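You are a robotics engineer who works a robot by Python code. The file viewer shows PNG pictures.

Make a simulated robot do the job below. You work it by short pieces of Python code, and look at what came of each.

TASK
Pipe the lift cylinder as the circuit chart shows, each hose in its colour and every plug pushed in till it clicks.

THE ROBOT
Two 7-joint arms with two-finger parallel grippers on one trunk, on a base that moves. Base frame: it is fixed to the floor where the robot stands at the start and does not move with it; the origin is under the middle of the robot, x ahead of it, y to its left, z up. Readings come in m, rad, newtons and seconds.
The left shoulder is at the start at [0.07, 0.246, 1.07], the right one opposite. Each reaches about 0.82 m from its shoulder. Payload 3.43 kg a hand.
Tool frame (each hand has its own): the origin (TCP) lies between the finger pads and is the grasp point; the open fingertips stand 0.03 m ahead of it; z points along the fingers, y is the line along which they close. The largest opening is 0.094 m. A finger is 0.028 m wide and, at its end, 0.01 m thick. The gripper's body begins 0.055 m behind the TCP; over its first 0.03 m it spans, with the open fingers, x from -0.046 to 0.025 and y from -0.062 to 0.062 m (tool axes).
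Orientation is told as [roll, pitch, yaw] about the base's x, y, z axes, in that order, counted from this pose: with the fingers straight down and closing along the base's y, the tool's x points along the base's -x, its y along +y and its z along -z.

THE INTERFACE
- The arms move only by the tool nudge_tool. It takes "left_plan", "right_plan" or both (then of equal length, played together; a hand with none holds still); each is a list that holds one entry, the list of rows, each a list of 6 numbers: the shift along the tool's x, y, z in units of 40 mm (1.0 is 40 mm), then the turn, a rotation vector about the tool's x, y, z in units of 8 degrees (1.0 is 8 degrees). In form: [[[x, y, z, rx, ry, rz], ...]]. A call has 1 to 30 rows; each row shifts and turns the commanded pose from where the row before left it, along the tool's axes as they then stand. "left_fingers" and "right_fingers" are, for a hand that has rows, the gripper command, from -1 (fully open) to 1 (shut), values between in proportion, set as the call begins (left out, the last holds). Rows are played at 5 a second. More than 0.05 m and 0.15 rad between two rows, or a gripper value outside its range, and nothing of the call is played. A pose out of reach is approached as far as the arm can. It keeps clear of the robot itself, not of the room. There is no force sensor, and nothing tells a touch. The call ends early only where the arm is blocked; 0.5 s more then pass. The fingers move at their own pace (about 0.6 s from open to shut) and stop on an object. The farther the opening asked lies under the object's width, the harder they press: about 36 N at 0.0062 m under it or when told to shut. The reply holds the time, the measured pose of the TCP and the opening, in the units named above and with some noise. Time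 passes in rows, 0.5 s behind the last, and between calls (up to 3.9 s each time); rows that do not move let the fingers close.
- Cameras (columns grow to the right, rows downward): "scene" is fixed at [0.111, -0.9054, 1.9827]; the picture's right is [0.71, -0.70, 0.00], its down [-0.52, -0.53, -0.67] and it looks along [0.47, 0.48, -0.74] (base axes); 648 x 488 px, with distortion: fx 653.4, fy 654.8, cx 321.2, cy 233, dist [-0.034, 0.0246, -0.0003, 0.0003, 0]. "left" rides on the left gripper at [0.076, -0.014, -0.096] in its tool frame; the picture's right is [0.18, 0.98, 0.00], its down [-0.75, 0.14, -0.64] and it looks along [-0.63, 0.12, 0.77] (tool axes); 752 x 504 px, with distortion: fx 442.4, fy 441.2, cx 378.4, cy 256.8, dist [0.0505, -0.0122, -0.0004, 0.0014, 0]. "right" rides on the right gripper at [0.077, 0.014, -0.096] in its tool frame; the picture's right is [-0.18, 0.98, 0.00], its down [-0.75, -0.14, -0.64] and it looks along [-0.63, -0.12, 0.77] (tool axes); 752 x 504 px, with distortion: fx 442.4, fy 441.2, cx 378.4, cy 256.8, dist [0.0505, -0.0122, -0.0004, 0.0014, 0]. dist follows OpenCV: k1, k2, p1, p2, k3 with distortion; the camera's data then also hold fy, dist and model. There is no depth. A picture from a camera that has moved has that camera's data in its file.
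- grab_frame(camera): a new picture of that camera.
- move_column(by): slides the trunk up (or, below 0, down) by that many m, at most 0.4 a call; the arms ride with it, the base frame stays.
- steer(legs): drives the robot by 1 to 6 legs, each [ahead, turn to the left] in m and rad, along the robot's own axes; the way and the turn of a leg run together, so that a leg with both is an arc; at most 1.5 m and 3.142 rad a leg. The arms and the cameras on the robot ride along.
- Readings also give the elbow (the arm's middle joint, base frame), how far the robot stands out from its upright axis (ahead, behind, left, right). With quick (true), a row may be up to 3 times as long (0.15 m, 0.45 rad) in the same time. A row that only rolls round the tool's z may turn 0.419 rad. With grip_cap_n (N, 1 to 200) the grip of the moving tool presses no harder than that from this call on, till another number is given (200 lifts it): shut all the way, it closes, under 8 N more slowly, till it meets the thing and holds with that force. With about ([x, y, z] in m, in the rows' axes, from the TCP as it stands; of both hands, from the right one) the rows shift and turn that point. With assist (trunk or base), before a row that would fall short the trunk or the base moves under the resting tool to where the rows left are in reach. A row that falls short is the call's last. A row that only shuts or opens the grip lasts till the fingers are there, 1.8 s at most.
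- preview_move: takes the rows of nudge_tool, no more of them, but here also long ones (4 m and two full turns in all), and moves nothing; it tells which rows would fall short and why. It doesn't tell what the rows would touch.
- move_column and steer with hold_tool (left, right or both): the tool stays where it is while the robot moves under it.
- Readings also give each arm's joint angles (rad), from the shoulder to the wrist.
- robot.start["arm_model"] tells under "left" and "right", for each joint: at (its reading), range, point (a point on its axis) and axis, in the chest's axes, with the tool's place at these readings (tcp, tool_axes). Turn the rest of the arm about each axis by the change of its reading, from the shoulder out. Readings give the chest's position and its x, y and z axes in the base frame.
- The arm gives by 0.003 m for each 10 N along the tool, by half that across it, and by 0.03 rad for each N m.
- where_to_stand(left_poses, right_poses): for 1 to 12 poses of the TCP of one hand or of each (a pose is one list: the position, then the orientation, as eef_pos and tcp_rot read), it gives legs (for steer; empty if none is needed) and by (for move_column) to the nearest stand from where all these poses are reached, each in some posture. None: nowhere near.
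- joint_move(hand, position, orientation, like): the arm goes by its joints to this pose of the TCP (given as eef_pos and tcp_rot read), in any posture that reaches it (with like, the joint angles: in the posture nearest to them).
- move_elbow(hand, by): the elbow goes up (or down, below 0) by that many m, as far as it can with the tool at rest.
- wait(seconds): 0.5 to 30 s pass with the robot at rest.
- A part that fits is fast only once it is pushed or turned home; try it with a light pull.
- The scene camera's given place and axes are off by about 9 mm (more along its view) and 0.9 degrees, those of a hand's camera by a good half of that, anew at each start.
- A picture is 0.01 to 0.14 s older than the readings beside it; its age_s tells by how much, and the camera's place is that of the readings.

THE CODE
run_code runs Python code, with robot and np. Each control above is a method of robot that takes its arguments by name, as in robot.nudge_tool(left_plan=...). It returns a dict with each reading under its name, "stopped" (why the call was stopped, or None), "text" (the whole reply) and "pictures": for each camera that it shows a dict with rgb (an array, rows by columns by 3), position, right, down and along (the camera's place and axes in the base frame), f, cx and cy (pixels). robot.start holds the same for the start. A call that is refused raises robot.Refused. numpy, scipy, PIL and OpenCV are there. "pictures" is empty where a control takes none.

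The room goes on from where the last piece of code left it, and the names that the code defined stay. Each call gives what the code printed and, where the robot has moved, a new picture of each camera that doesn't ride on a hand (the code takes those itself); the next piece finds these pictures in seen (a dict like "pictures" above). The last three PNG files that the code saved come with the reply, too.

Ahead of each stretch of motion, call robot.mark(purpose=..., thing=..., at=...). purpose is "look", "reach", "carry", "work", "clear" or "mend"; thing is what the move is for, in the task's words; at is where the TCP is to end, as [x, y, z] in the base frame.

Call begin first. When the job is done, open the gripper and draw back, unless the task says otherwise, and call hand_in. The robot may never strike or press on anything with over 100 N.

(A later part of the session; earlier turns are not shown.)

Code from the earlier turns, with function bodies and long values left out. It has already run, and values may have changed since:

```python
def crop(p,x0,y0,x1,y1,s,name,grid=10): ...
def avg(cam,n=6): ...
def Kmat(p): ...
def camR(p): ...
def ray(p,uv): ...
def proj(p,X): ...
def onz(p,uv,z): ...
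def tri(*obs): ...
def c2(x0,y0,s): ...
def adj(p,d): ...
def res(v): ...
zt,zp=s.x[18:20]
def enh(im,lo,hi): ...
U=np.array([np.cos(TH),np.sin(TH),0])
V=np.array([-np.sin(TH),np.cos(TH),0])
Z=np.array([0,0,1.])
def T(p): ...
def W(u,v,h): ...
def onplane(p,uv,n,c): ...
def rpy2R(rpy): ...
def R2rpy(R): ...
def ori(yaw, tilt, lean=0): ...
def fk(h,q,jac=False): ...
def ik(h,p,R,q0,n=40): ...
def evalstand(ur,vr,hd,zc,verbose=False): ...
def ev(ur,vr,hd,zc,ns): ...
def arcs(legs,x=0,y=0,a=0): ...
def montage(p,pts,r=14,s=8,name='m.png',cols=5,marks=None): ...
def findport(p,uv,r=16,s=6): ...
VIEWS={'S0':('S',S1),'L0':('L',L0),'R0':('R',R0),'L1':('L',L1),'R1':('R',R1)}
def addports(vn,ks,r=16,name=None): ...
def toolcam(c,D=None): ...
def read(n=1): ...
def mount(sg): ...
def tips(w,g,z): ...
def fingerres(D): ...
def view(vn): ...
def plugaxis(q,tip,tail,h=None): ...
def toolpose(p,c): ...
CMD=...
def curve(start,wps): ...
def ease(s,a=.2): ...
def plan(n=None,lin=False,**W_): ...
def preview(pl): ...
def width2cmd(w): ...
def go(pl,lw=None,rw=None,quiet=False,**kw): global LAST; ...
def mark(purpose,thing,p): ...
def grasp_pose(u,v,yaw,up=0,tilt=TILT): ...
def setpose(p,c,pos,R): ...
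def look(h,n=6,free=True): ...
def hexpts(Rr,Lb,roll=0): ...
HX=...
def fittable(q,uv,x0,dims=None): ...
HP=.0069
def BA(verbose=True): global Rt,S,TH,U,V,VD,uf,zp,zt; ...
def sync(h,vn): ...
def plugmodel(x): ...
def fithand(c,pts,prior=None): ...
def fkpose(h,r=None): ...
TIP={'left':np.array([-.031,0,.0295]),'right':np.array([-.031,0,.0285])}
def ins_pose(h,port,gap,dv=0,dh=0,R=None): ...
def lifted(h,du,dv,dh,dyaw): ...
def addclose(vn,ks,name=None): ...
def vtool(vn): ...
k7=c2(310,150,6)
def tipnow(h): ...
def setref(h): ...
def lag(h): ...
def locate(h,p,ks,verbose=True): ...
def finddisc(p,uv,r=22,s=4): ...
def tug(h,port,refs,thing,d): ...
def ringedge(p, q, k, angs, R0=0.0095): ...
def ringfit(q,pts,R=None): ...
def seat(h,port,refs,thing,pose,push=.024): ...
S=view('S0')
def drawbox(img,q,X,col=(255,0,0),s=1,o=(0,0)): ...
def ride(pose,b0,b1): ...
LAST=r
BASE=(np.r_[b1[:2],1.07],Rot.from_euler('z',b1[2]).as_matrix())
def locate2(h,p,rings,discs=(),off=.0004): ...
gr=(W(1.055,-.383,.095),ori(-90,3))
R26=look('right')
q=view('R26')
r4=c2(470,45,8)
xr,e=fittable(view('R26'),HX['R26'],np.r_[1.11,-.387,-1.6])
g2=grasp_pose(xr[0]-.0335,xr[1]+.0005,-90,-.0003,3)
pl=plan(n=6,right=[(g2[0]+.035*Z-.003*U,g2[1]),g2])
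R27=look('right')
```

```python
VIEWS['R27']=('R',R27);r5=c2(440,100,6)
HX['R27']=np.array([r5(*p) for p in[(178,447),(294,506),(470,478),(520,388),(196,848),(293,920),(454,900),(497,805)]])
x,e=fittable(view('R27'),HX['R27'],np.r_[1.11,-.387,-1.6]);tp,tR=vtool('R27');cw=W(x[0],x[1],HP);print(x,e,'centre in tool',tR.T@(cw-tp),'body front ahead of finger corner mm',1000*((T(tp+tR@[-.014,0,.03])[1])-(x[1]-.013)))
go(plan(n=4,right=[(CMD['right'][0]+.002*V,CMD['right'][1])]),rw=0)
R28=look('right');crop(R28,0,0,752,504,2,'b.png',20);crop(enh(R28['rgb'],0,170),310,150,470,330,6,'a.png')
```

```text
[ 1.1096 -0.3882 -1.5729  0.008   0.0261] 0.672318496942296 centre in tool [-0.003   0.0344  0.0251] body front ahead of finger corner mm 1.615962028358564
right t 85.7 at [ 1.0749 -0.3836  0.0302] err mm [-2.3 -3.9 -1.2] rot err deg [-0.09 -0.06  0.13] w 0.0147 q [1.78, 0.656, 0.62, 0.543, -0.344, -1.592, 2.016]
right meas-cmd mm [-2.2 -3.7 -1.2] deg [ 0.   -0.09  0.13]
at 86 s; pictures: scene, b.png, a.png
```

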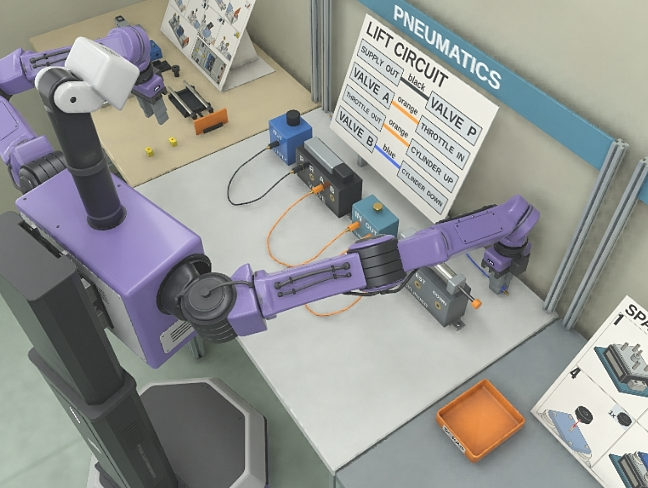

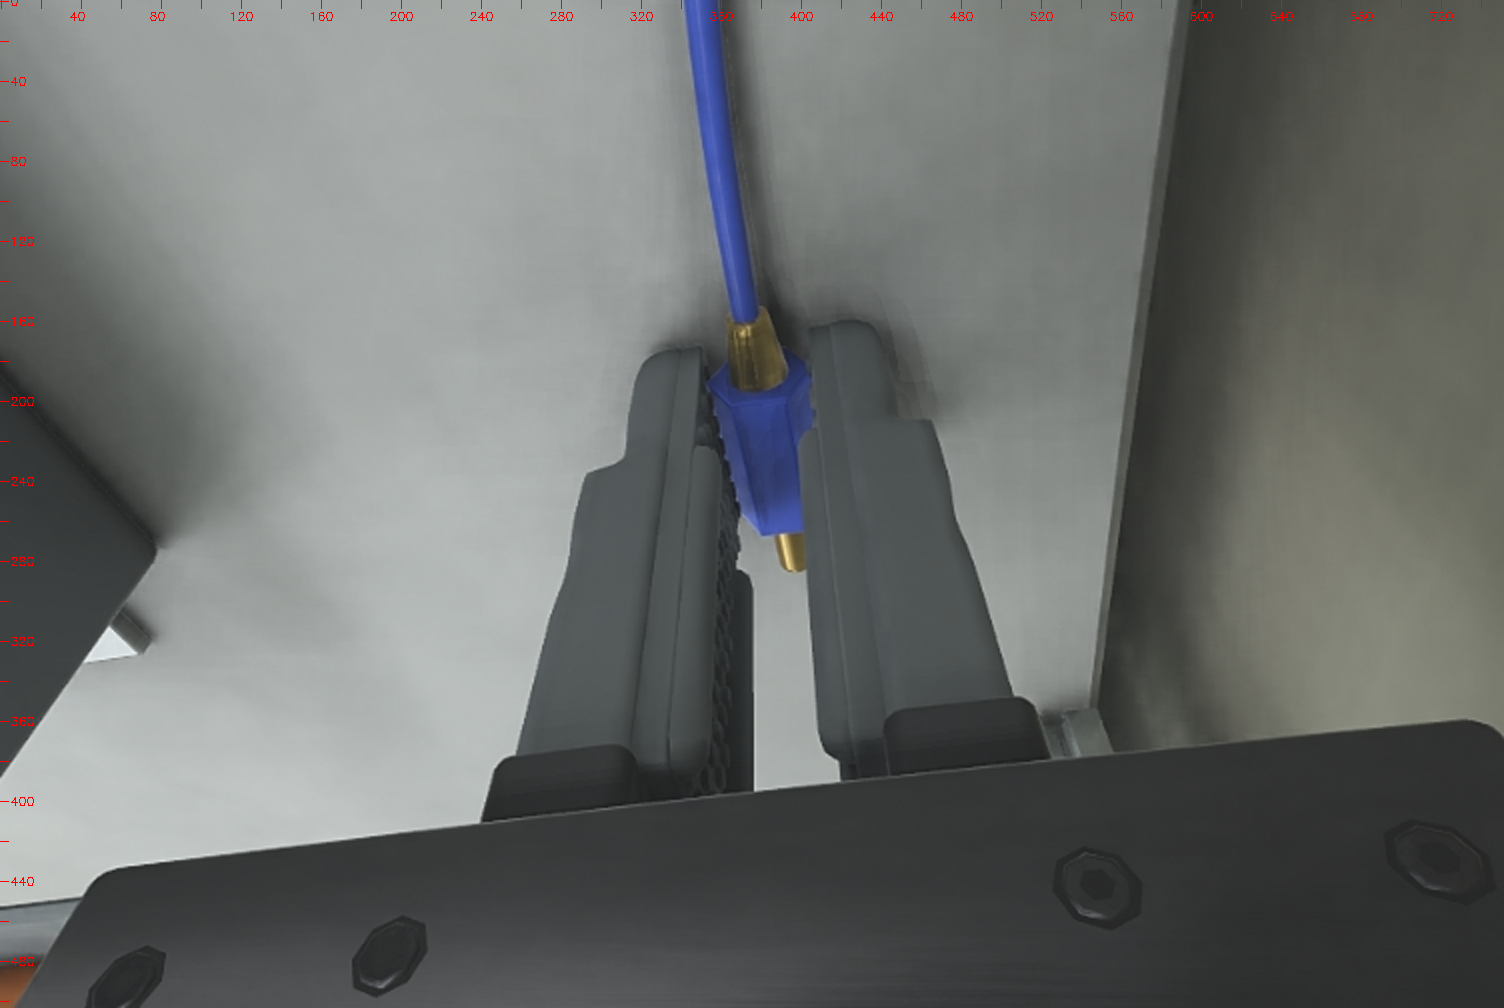

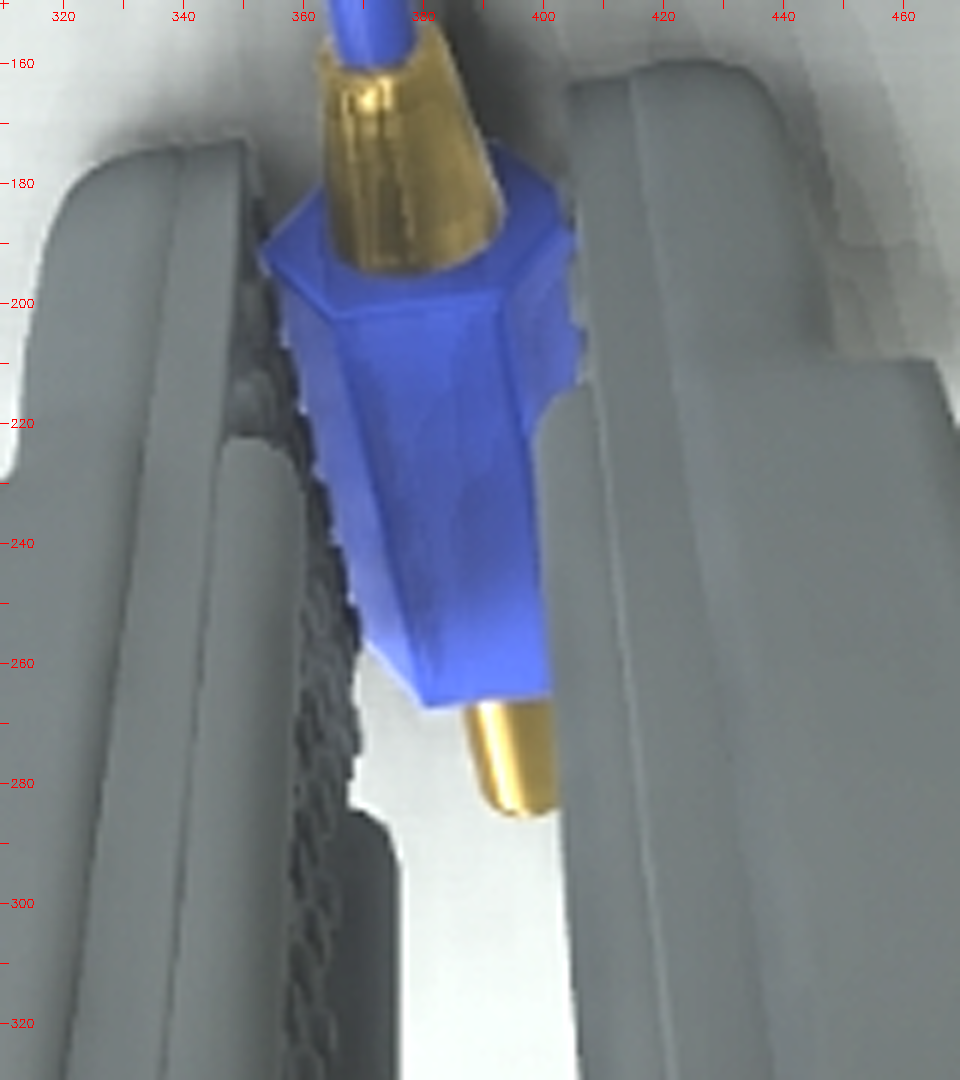

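```python
TILT=3
xb=fithand('R',{0:k7(259,254),1:k7(333,318),2:k7(499,300),5:k7(423,709)})
p_,R_=plugmodel(xb);print('front ahead of finger corner',((p_+R_[:,0]*.013)-np.array([-.014,0,.03]))@(ori(0,3).T@U))
VIEWS['R28']=('R',R28);tp,tR=vtool('R28');print('tool',T(tp),'plug',T(tp+tR@p_),T(fkpose('right')[0]))
CMD['right']=(tp,tR)
def track(pl,h='right',step=2):
    q=np.array(LAST[h+'_joint angles']);o,Rb=BASE
    for i,(p,R) in enumerate(pl[h][1]):
        q,e,m=ik(h,Rb.T@(p-o),Rb.T@R,q,14)
        if i%step==0 or i==len(pl[h][1])-1:
            pts=fk(h,q)[2]@Rb.T+o;print(i,T(p).round(3),'wrist',T(pts[5]).round(2),'elbow',T(pts[3]).round(2),'cam',T(p+R@[.1,.014,-.11]).round(2),q.round(2),round(e,4),round(m,2))
wp=[(W(1.06,-.40,.08),ori(-90,3)),(W(1.02,-.47,.22),ori(-80,12)),(W(1.0,-.54,.42),ori(-60,40)),(W(.98,-.57,.60),ori(-45,68))]
pl=plan(right=wp);preview(pl);track(pl)
```

```text
R centre [-0.0021 -0.0002  0.0239] pitch,yaw,roll [-0.5 -0.5  1.6] sd [0.0009 0.0002 0.0013 0.0181 0.0078 0.0224] res 0.8 tip [-0.029  -0.0004  0.0251]
front ahead of finger corner 0.0007738384278371336
tool [ 1.075  -0.3834  0.0302] plug [ 1.0748 -0.3867  0.0064] [ 1.0769 -0.3804  0.0298]
18 rows: every row is in reach
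0 [ 1.073 -0.385  0.036] wrist [ 1.07 -0.38  0.23] elbow [ 0.74 -0.35  0.28] cam [ 1.09 -0.28  0.14] [ 1.82  0.68  0.6   0.59 -0.36 -1.58  2.02] 0.0 0.56
2 [ 1.06  -0.4    0.079] wrist [ 1.06 -0.39  0.27] elbow [ 0.73 -0.37  0.32] cam [ 1.07 -0.29  0.18] [ 1.98  0.75  0.56  0.72 -0.38 -1.64  2.07] 0.0 0.69
4 [ 1.037 -0.435  0.151] wrist [ 1.04 -0.42  0.34] elbow [ 0.7  -0.39  0.35] cam [ 1.04 -0.32  0.25] [ 2.21  0.83  0.49  0.83 -0.44 -1.77  2.07] 0.0 0.75
6 [ 1.019 -0.472  0.225] wrist [ 1.01 -0.43  0.41] elbow [ 0.68 -0.41  0.38] cam [ 1.01 -0.35  0.31] [ 2.39  0.85  0.47  0.86 -0.53 -1.91  1.99] 0.0 0.58
8 [ 1.01  -0.504  0.304] wrist [ 0.99 -0.44  0.48] elbow [ 0.66 -0.41  0.4 ] cam [ 0.98 -0.37  0.37] [ 2.51  0.85  0.51  0.84 -0.69 -1.99  1.86] 0.0 0.45
10 [ 1.004 -0.531  0.385] wrist [ 0.95 -0.43  0.54] elbow [ 0.65 -0.42  0.41] cam [ 0.95 -0.4   0.42] [ 2.61  0.88  0.64  0.85 -0.98 -2.    1.67] 0.0 0.36
12 [ 0.995 -0.55   0.466] wrist [ 0.92 -0.43  0.6 ] elbow [ 0.64 -0.42  0.41] cam [ 0.92 -0.42  0.47] [ 2.63  0.91  0.89  0.83 -1.31 -1.98  1.46] 0.0 0.34
14 [ 0.986 -0.564  0.547] wrist [ 0.88 -0.44  0.64] elbow [ 0.64 -0.42  0.41] cam [ 0.9  -0.44  0.52] [ 2.6   0.92  1.2   0.79 -1.65 -1.85  1.2 ] 0.0 0.36
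16 [ 0.981 -0.569  0.594] wrist [ 0.86 -0.44  0.67] elbow [ 0.64 -0.42  0.42] cam [ 0.89 -0.46  0.54] [ 2.56  0.91  1.42  0.75 -1.86 -1.75  1.03] 0.0 0.41
17 [ 0.98 -0.57  0.6 ] wrist [ 0.86 -0.45  0.67] elbow [ 0.64 -0.42  0.41] cam [ 0.89 -0.46  0.55] [ 2.53  0.91  1.49  0.74 -1.91 -1.74  1.  ] 0.0 0.43
at 86 s; pictures: scene
```

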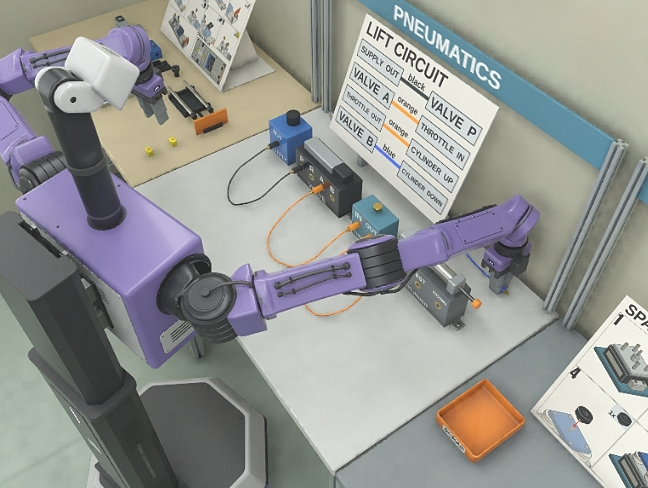

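```python
pl=plan(n=24,right=wp)
mark('carry','blue hose out from behind the chart',wp[-1][0]);go(pl)
S2=avg('scene');crop(S2,380,20,648,400,4,'a.png',20)
R29=look('right');crop(R29,0,0,752,504,2,'b.png',20)
```

```text
right t 90.9 at [ 0.9791 -0.5668  0.5988] err mm [-0.9  3.2 -1.2] rot err deg [ 0.14 -0.16 -0.16] w 0.0147 q [2.882, 0.777, 0.6, 0.773, -1.398, -1.503, 1.051]
right meas-cmd mm [-0.9  3.3 -1.6] deg [ 0.19 -0.27 -0.08]
at 91 s; pictures: scene, a.png, b.png
```

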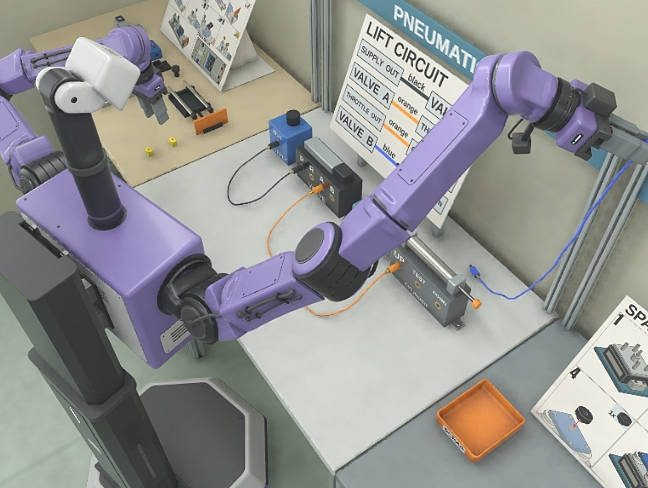

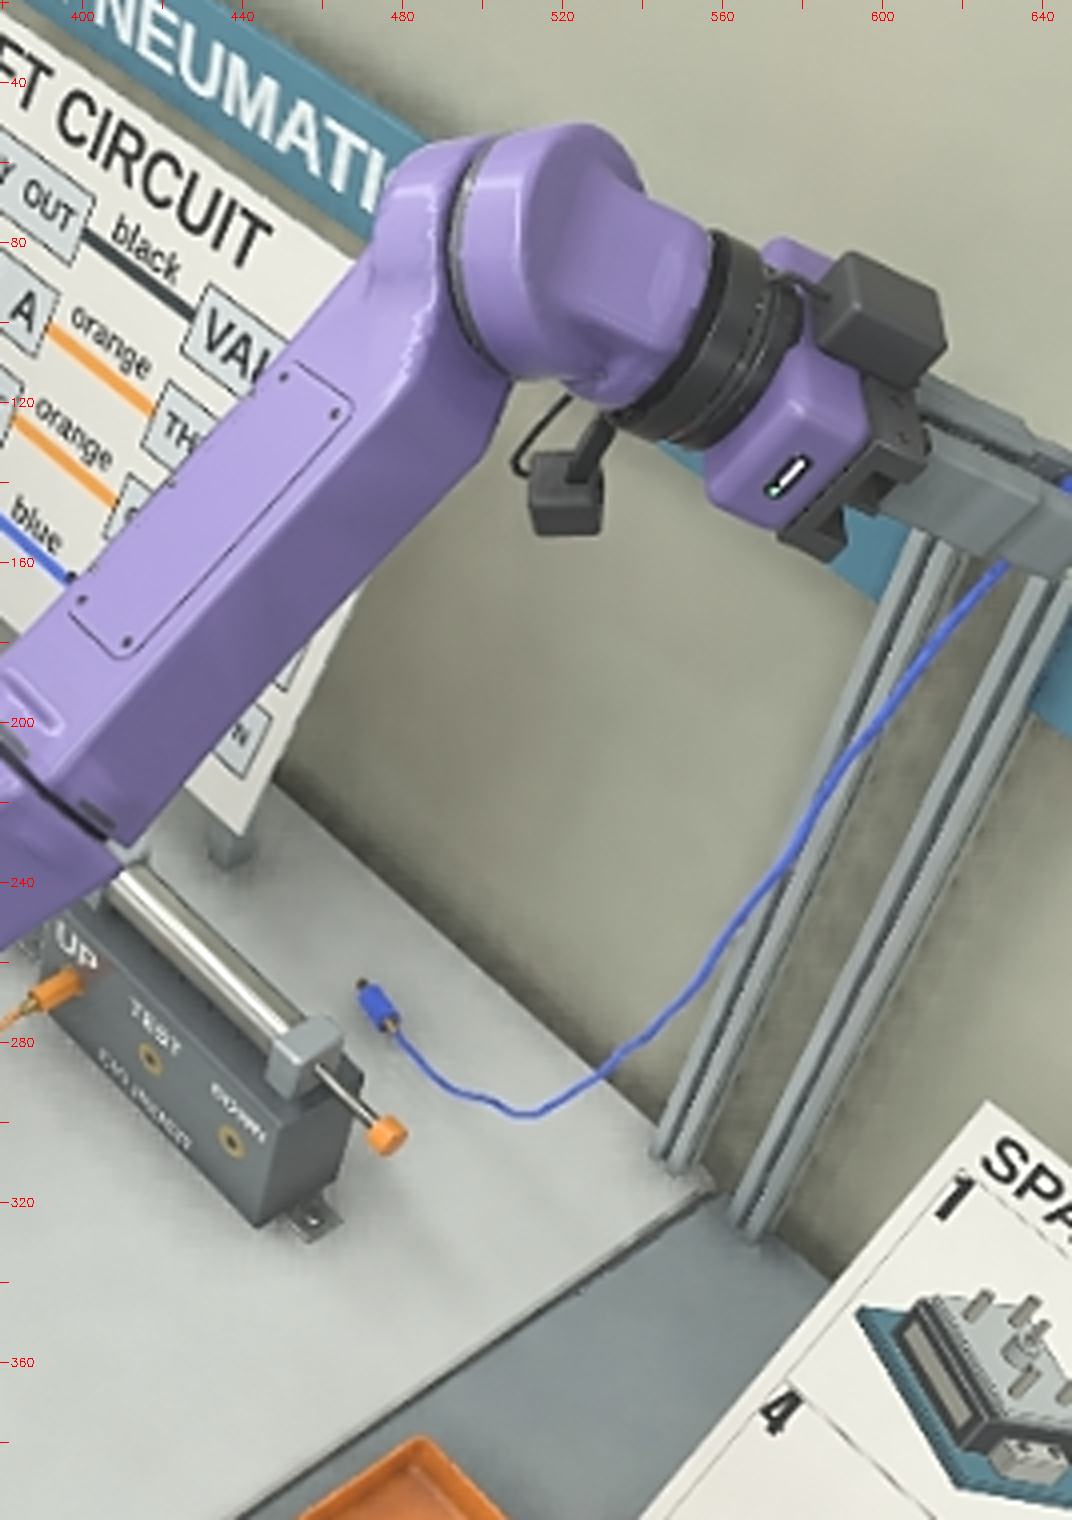

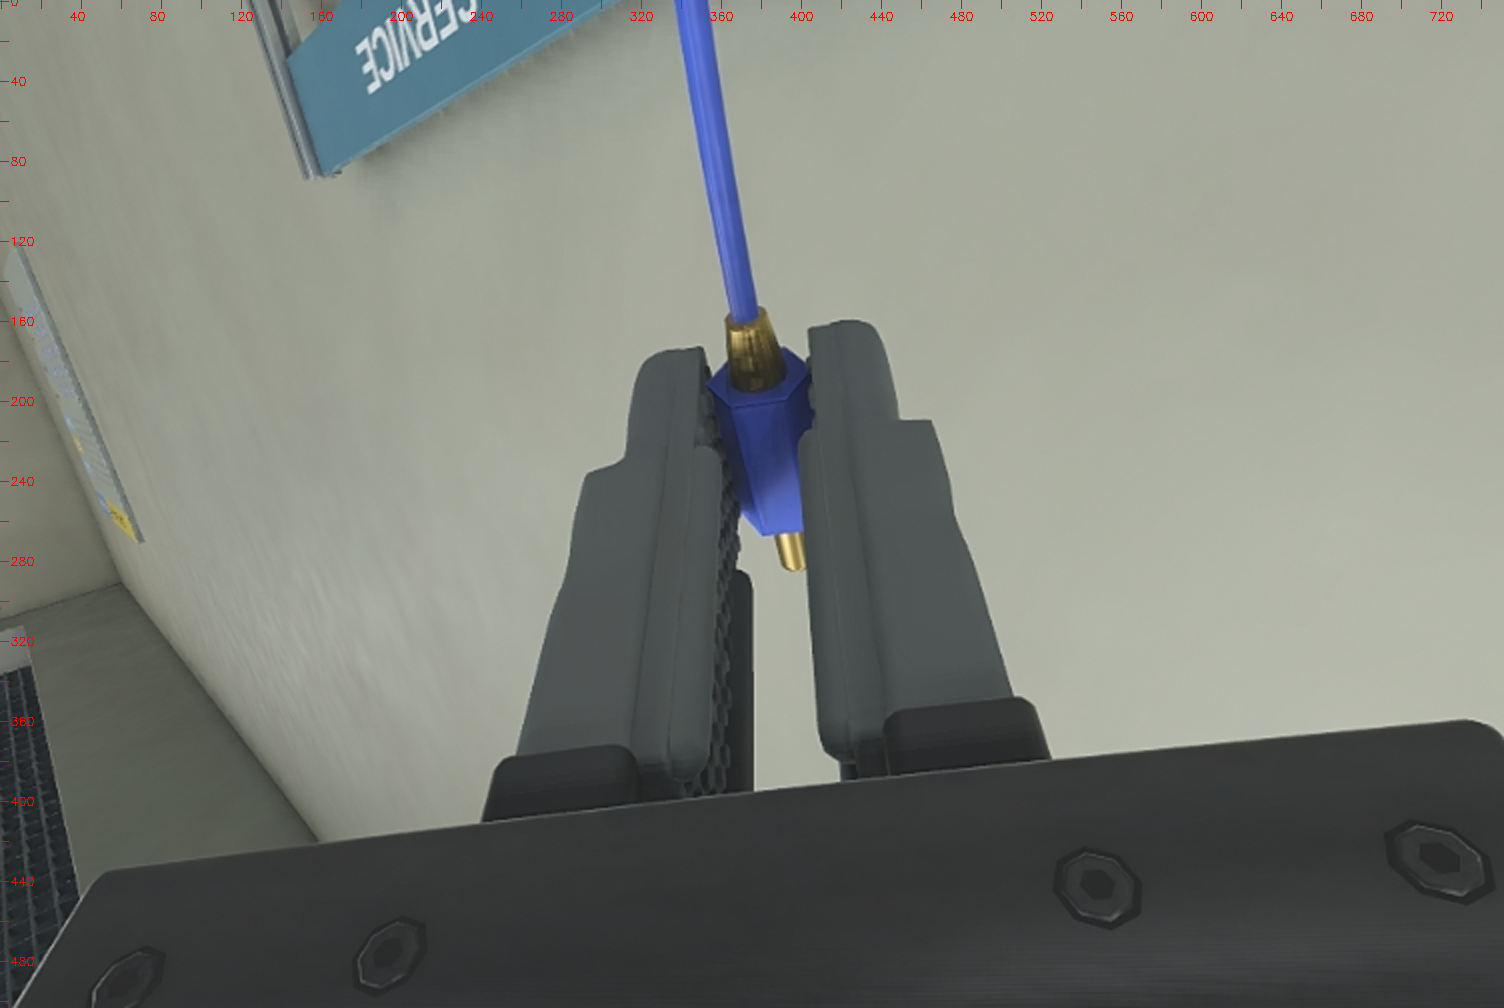

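```python
pt=T(onz(S,(473.2,270),zt+HP));print('trailing plug',pt)
def hold(u,v,h,yaw,tilt):
    R=ori(yaw,tilt);return W(u,v,h)-R@np.array([0,0,.024]),R
print('held',T(CMD['right'][0]+CMD['right'][1]@[0,0,.024]))
def trail(pl,p0):
    p=np.array(p0[:2])
    for i,(P_,R) in enumerate(pl['right'][1]):
        t=T(P_+R@[0,0,.024]);off=np.interp(t[2],[0,.3,.45,.6,.66,.69,.715],[.68,.59,.46,.25,.13,.07,0]);d=t[:2]-p;n=np.linalg.norm(d)
        if n>off:p=p+d*(1-off/n)
        if i%2==0:print('  hand',t.round(3),'plug',p.round(3))
for yw,tl in[(-60,75),(-75,80)]:
    wp=[hold(.965,-.565,.675,-50,74),hold(.86,-.50,.69,(yw-50)/2,tl),hold(.74,-.44,.685,yw,tl)]
    pl=plan(right=wp);preview(pl);track(pl,step=3)
trail(pl,pt)
```

```text
trailing plug [ 1.0592 -0.3194  0.0069]
held [ 0.9957 -0.5857  0.591 ]
10 rows: right hand would fall short: row 8, 9, 10 (row 8: joint 1, 6 at its end (1 is at the shoulder); short by 0.006 m and 0.0 rad; another posture of the arm reaches the last pose; with assist the robot looks for a place from which the rows are in reach)
0 [ 0.978 -0.568  0.613] wrist [ 0.85 -0.44  0.68] elbow [ 0.61 -0.4   0.45] cam [ 0.89 -0.46  0.56] [ 2.79  0.78  0.79  0.67 -1.51 -1.54  1.  ] 0.0 0.17
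3 [ 0.924 -0.529  0.689] wrist [ 0.81 -0.39  0.74] elbow [ 0.61 -0.38  0.47] cam [ 0.85 -0.42  0.62] [ 2.77  0.69  1.12  0.64 -1.76 -1.77  1.08] 0.0 0.2
6 [ 0.806 -0.459  0.696] wrist [ 0.71 -0.3   0.75] elbow [ 0.61 -0.41  0.44] cam [ 0.75 -0.34  0.63] [ 2.69  0.86  1.66  1.19 -1.64 -2.69  1.62] 0.0 0.17
9 [ 0.728 -0.42   0.691] wrist [ 0.72 -0.27  0.21] elbow [ 0.58 -0.35  0.5 ] cam [ 0.67 -0.3   0.62] [ 2.97  0.43 -0.35  2.51 -0.46 -2.86  1.78] 0.8335 0.0
10 rows: right hand would fall short: row 9, 10 (row 9: joint 3, 6 at its end (1 is at the shoulder); short by 0.022 m and 0.035 rad; another posture of the arm reaches the last pose; with assist the robot looks for a place from which the rows are in reach)
0 [ 0.978 -0.568  0.613] wrist [ 0.85 -0.44  0.68] elbow [ 0.61 -0.4   0.45] cam [ 0.89 -0.46  0.56] [ 2.79  0.78  0.8   0.67 -1.5  -1.54  1.  ] 0.0 0.17
3 [ 0.925 -0.529  0.688] wrist [ 0.81 -0.38  0.73] elbow [ 0.61 -0.38  0.47] cam [ 0.86 -0.42  0.62] [ 2.78  0.71  1.08  0.7  -1.79 -1.77  1.13] 0.0 0.19
6 [ 0.81  -0.457  0.694] wrist [ 0.74 -0.28  0.73] elbow [ 0.62 -0.41  0.44] cam [ 0.77 -0.34  0.61] [ 2.63  0.85  1.64  1.22 -1.79 -2.73  1.7 ] 0.0 0.14
9 [ 0.734 -0.417  0.689] wrist [ 0.72 -0.24  0.22] elbow [ 0.58 -0.37  0.49] cam [ 0.71 -0.29  0.61] [ 2.97  0.51 -0.19  2.51 -0.65 -2.78  2.03] 0.7269 0.0
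  hand [ 0.994 -0.584  0.605] plug [ 1.051 -0.351]
  hand [ 0.967 -0.566  0.674] plug [ 1.008 -0.473]
  hand [ 0.899 -0.523  0.688] plug [ 0.968 -0.496]
  hand [ 0.82  -0.478  0.69 ] plug [ 0.889 -0.49 ]
  hand [ 0.75  -0.445  0.686] plug [ 0.824 -0.47 ]
at 91 s; pictures: scene
```

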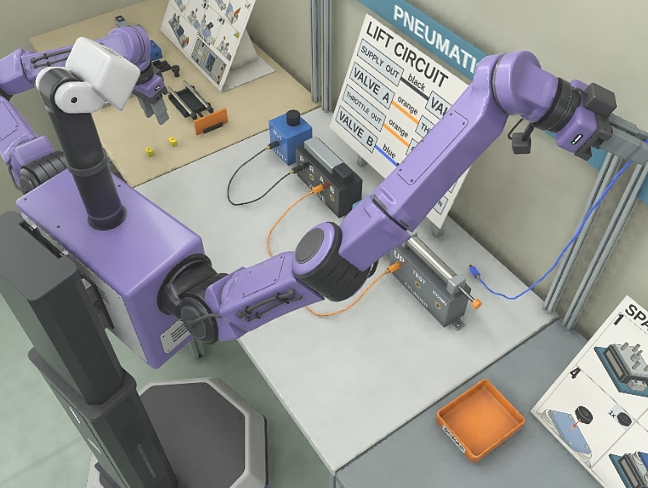

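```python
for yw in(-45,-25,-10):
  for tl in(90,105,118):
    wp=[hold(.965,-.565,.675,(-90+yw)/3,(136+tl)/3+4),hold(.86,-.505,.69,(-45+2*yw)/3,(68+3*tl)/4),hold(.745,-.45,.685,yw,tl)]
    pl=plan(right=wp);q=np.array(LAST['right_joint angles']);o,Rb=BASE;ms=[]
    for p,R in pl['right'][1]:
        q,e,m=ik('right',Rb.T@(p-o),Rb.T@R,q,14);ms.append(m if e<.002 else -1)
    print(yw,tl,np.round(ms[-3:],2),q.round(2),robot.preview_move(right_plan=[pl['right'][0]])['text'][:110])
```

```text
-45 90 [0.34 0.2  0.15] [ 2.68  1.1   1.86  1.71 -1.56 -2.71  1.57] every row is in reach
-45 105 [0.48 0.48 0.47] [ 2.49  1.26  2.    1.94 -2.   -2.28  1.25] every row is in reach
-45 118 [0.54 0.46 0.43] [ 2.43  1.43  1.98  2.08 -2.29 -1.91  1.12] every row is in reach
-25 90 [0.37 0.34 0.32] [ 2.64  1.19  2.05  1.7  -1.46 -2.43  1.28] every row is in reach
-25 105 [0.46 0.44 0.43] [ 2.54  1.37  2.09  1.93 -1.77 -2.    1.08] every row is in reach
-25 118 [0.52 0.47 0.44] [ 2.47  1.55  2.06  2.07 -2.03 -1.61  0.99] every row is in reach
-10 90 [0.35 0.32 0.31] [ 2.65  1.24  2.12  1.64 -1.32 -2.26  1.09] every row is in reach
-10 105 [0.43 0.41 0.41] [ 2.56  1.45  2.13  1.86 -1.58 -1.8   0.92] every row is in reach
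-10 118 [0.5  0.48 0.47] [ 2.49  1.63  2.1   2.01 -1.81 -1.38  0.84] every row is in reach
at 91 s; pictures: scene
```

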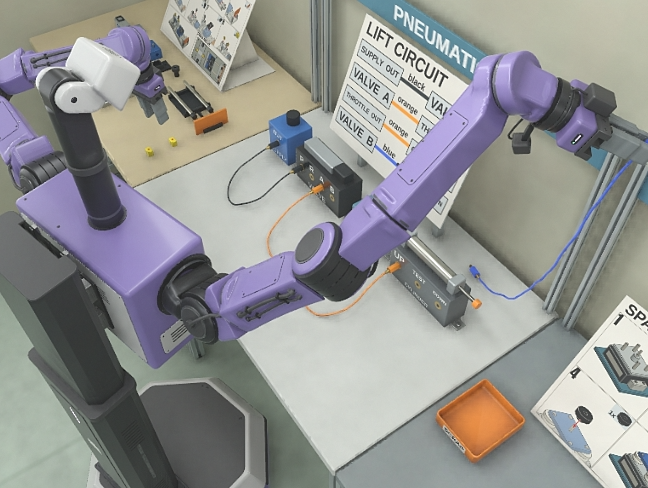

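```python
TIP['right']=np.array([-.0293,0,.0254])
yw,tl=-25,93
wp=[hold(.965,-.565,.675,-38,80),hold(.86,-.505,.69,-31,88),hold(.745,-.45,.685,yw,tl)]
pl=plan(n=15,right=wp)
keep=CMD['right'];CMD['right']=wp[-1]
wp2=[hold(.77,-.36,.52,-15,75),hold(.80,-.20,.30,-5,38),hold(.84,-.02,.115,0,8),ins_pose('right','B',.012)]
pl2=plan(right=wp2);CMD['right']=keep
rows=plan(n=9,lin=True,right=wp)['right'][0]+pl2['right'][0];print(len(rows),len(pl2['right'][0]))
if len(rows)<=30:print(robot.preview_move(right_plan=[rows])['text'])
track({'right':(None,pl['right'][1]+pl2['right'][1])},step=3)
```

```text
31 22
0 [ 0.979 -0.569  0.606] wrist [ 0.85 -0.45  0.67] elbow [ 0.61 -0.41  0.45] cam [ 0.89 -0.46  0.55] [ 2.81  0.82  0.82  0.73 -1.53 -1.55  1.01] 0.0 0.16
3 [ 0.955 -0.556  0.672] wrist [ 0.81 -0.44  0.71] elbow [ 0.62 -0.41  0.44] cam [ 0.86 -0.46  0.6 ] [ 2.68  0.86  1.39  0.74 -1.9  -1.57  0.85] 0.0 0.29
6 [ 0.893 -0.521  0.688] wrist [ 0.74 -0.42  0.7 ] elbow [ 0.62 -0.45  0.39] cam [ 0.8  -0.44  0.6 ] [ 2.55  1.06  1.82  1.18 -1.99 -1.81  0.91] 0.0 0.42
9 [ 0.813 -0.48   0.691] wrist [ 0.65 -0.39  0.69] elbow [ 0.61 -0.47  0.37] cam [ 0.72 -0.41  0.59] [ 2.53  1.17  1.99  1.51 -1.83 -2.06  1.03] 0.0 0.44
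12 [ 0.741 -0.447  0.686] wrist [ 0.57 -0.36  0.68] elbow [ 0.59 -0.48  0.36] cam [ 0.65 -0.39  0.58] [ 2.59  1.22  2.06  1.71 -1.6  -2.29  1.18] 0.0 0.38
15 [ 0.724 -0.438  0.679] wrist [ 0.55 -0.36  0.67] elbow [ 0.59 -0.49  0.36] cam [ 0.63 -0.38  0.57] [ 2.61  1.23  2.07  1.77 -1.51 -2.36  1.25] 0.0 0.35
18 [ 0.734 -0.404  0.612] wrist [ 0.56 -0.34  0.63] elbow [ 0.58 -0.5   0.33] cam [ 0.63 -0.35  0.52] [ 2.59  1.35  2.01  1.97 -1.21 -2.5   1.52] 0.0 0.37
21 [ 0.752 -0.337  0.5  ] wrist [ 0.58 -0.29  0.56] elbow [ 0.57 -0.51  0.3 ] cam [ 0.62 -0.29  0.44] [ 2.54  1.46  1.91  2.22 -0.8  -2.63  1.93] 0.0 0.23
24 [ 0.77  -0.259  0.392] wrist [ 0.62 -0.24  0.51] elbow [ 0.59 -0.5   0.31] cam [ 0.63 -0.22  0.38] [ 2.46  1.42  1.75  2.34 -0.58 -2.57  2.17] 0.0 0.17
27 [ 0.791 -0.174  0.292] wrist [ 0.69 -0.17  0.45] elbow [ 0.63 -0.47  0.33] cam [ 0.65 -0.15  0.33] [ 2.3   1.24  1.57  2.33 -0.68 -2.28  2.19] 0.0 0.18
30 [ 0.816 -0.077  0.202] wrist [ 0.76 -0.08  0.38] elbow [ 0.7  -0.4   0.35] cam [ 0.69 -0.06  0.28] [ 2.1   0.92  1.43  2.12 -0.79 -1.98  2.1 ] 0.0 0.39
33 [ 0.846 -0.002  0.112] wrist [ 0.83 -0.    0.3 ] elbow [ 0.74 -0.33  0.32] cam [0.74 0.01 0.21] [ 1.9   0.64  1.34  1.82 -0.88 -1.77  1.96] 0.0 0.69
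36 [0.861 0.019 0.074] wrist [0.85 0.02 0.26] elbow [ 0.75 -0.3   0.31] cam [0.76 0.03 0.18] [ 1.83  0.55  1.3   1.69 -0.91 -1.68  1.88] 0.0 0.82
at 91 s; pictures: none, as the robot has not moved
```

```python
mark('carry','blue hose to the front of the bench',wp[-1][0]);go(pl)
S3=avg('scene');crop(S3,330,150,648,470,4,'a.png',20)
```

```text
right t 94.6 at [ 0.7214 -0.4373  0.6813] err mm [-1.9  2.5 -2.5] rot err deg [-0.05 -0.07 -0.07] w 0.0147 q [2.674, 1.229, 1.993, 1.766, -1.515, -2.335, 1.253]
at 95 s; pictures: scene, a.png
```

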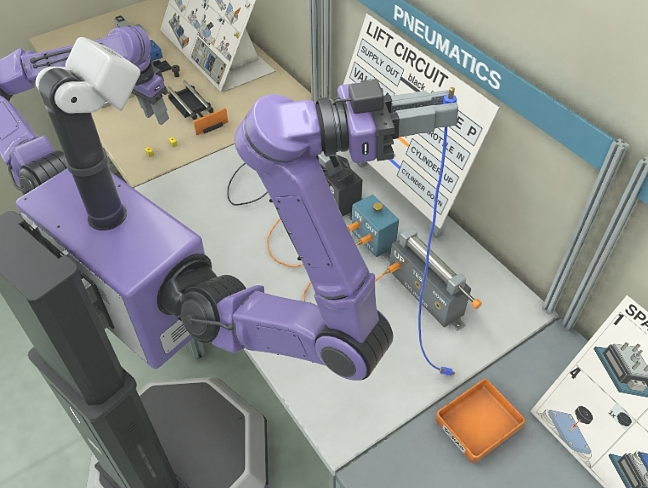

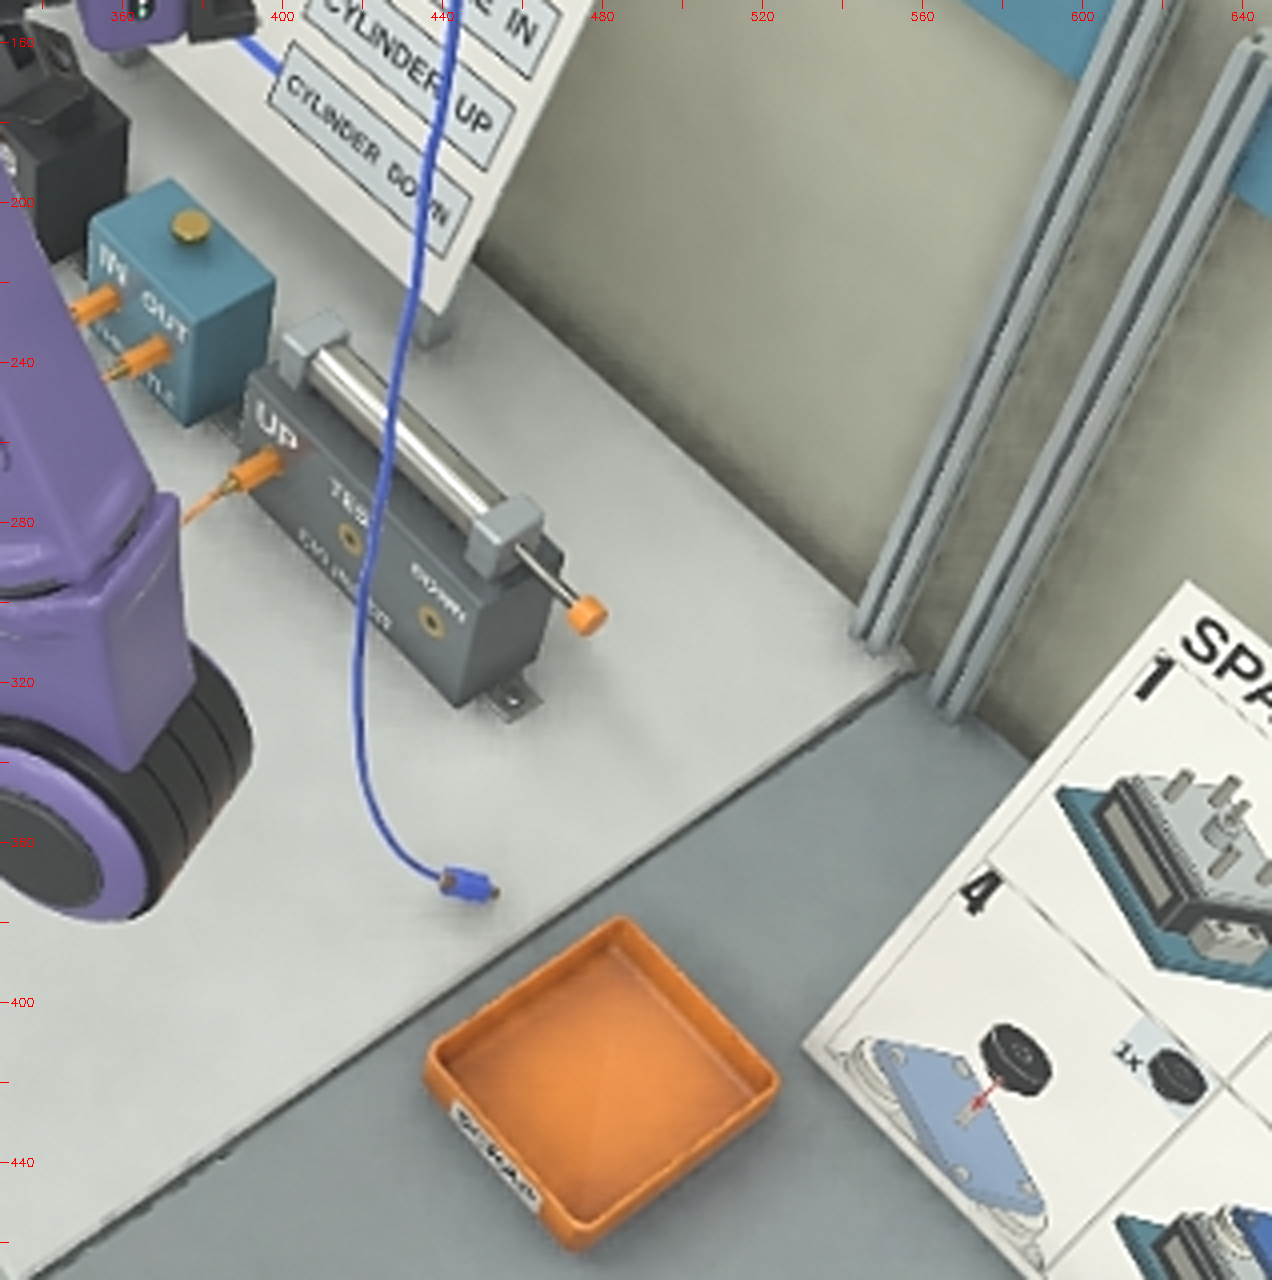

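```python
print('tip',T(onz(S,(453.5,372.5),zt+.003)))
wp2=[hold(.735,-.375,.675,-15,93),hold(.77,-.27,.56,-5,80),hold(.80,-.15,.34,0,45),hold(.835,-.01,.125,0,10),ins_pose('right','B',.012)]
pl2=plan(right=wp2);preview(pl2);track(pl2,step=3);trail(pl2,[.83,-.48])
```

```text
tip [ 0.8478 -0.488   0.003 ]
24 rows: every row is in reach
0 [ 0.722 -0.435  0.684] wrist [ 0.55 -0.36  0.67] elbow [ 0.59 -0.48  0.37] cam [ 0.63 -0.38  0.58] [ 2.63  1.22  2.06  1.76 -1.51 -2.35  1.24] 0.0 0.34
3 [ 0.712 -0.371  0.674] wrist [ 0.53 -0.32  0.66] elbow [ 0.59 -0.48  0.37] cam [ 0.61 -0.33  0.57] [ 2.65  1.18  2.06  1.85 -1.31 -2.41  1.42] 0.0 0.32
6 [ 0.738 -0.287  0.591] wrist [ 0.55 -0.27  0.61] elbow [ 0.59 -0.48  0.36] cam [ 0.62 -0.26  0.5 ] [ 2.6   1.23  1.96  2.07 -1.03 -2.43  1.73] 0.0 0.37
9 [ 0.762 -0.22   0.486] wrist [ 0.59 -0.21  0.56] elbow [ 0.6  -0.48  0.36] cam [ 0.62 -0.2   0.43] [ 2.54  1.23  1.82  2.24 -0.8  -2.43  2.01] 0.0 0.28
12 [ 0.78  -0.16   0.374] wrist [ 0.64 -0.16  0.5 ] elbow [ 0.63 -0.46  0.36] cam [ 0.63 -0.15  0.37] [ 2.43  1.16  1.66  2.3  -0.7  -2.32  2.16] 0.0 0.21
15 [ 0.8   -0.089  0.271] wrist [ 0.71 -0.09  0.44] elbow [ 0.67 -0.42  0.37] cam [ 0.66 -0.08  0.32] [ 2.25  0.96  1.5   2.21 -0.77 -2.09  2.19] 0.0 0.3
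18 [ 0.825 -0.02   0.168] wrist [ 0.78 -0.02  0.35] elbow [ 0.72 -0.35  0.35] cam [ 0.7  -0.01  0.25] [ 2.03  0.72  1.38  1.97 -0.84 -1.85  2.07] 0.0 0.54
21 [0.854 0.014 0.089] wrist [0.84 0.01 0.28] elbow [ 0.75 -0.31  0.32] cam [0.75 0.03 0.19] [ 1.86  0.58  1.31  1.74 -0.9  -1.71  1.91] 0.0 0.77
23 [0.861 0.019 0.074] wrist [0.85 0.02 0.26] elbow [ 0.75 -0.3   0.31] cam [0.76 0.03 0.18] [ 1.84  0.55  1.29  1.69 -0.9  -1.67  1.87] 0.0 0.82
  hand [ 0.744 -0.445  0.685] plug [ 0.818 -0.475]
  hand [ 0.739 -0.406  0.682] plug [ 0.804 -0.464]
  hand [ 0.737 -0.346  0.659] plug [ 0.796 -0.455]
  hand [ 0.762 -0.289  0.588] plug [ 0.796 -0.455]
  hand [ 0.778 -0.241  0.515] plug [ 0.796 -0.455]
  hand [ 0.788 -0.201  0.437] plug [ 0.796 -0.455]
  hand [ 0.798 -0.16   0.358] plug [ 0.796 -0.455]
  hand [ 0.807 -0.114  0.285] plug [ 0.796 -0.455]
  hand [ 0.816 -0.064  0.215] plug [ 0.796 -0.455]
  hand [ 0.83  -0.02   0.145] plug [ 0.796 -0.455]
  hand [0.848 0.007 0.085] plug [ 0.796 -0.455]
  hand [0.861 0.018 0.054] plug [ 0.796 -0.455]
at 95 s; pictures: scene
```

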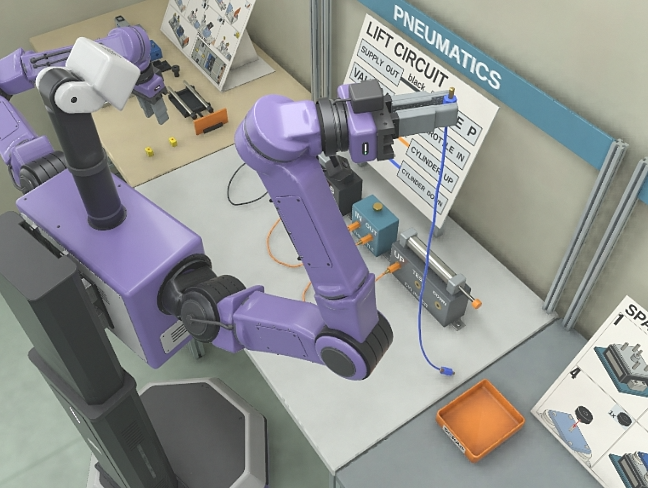

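```python
pl2=plan(n=26,right=wp2)
mark('carry','blue hose to VALVE B',wp2[-1][0]);go(pl2)
R30=look('right');crop(R30,0,0,752,420,2,'b.png',20);crop(enh(R30['rgb'],0,170),310,150,470,330,6,'c.png',10)
S4=avg('scene');crop(S4,280,230,520,440,5,'a.png',20)
```

```text
right t 100.5 at [0.8629 0.0216 0.0714] err mm [ 1.7  2.8 -2.4] rot err deg [ 0.06 -0.27 -0.31] w 0.0147 q [1.733, 0.546, 1.412, 1.672, -0.942, -1.775, 1.929]
right meas-cmd mm [ 1.1  2.4 -2. ] deg [ 0.07 -0.19 -0.27]
at 101 s; pictures: scene, b.png, c.png, a.png
```

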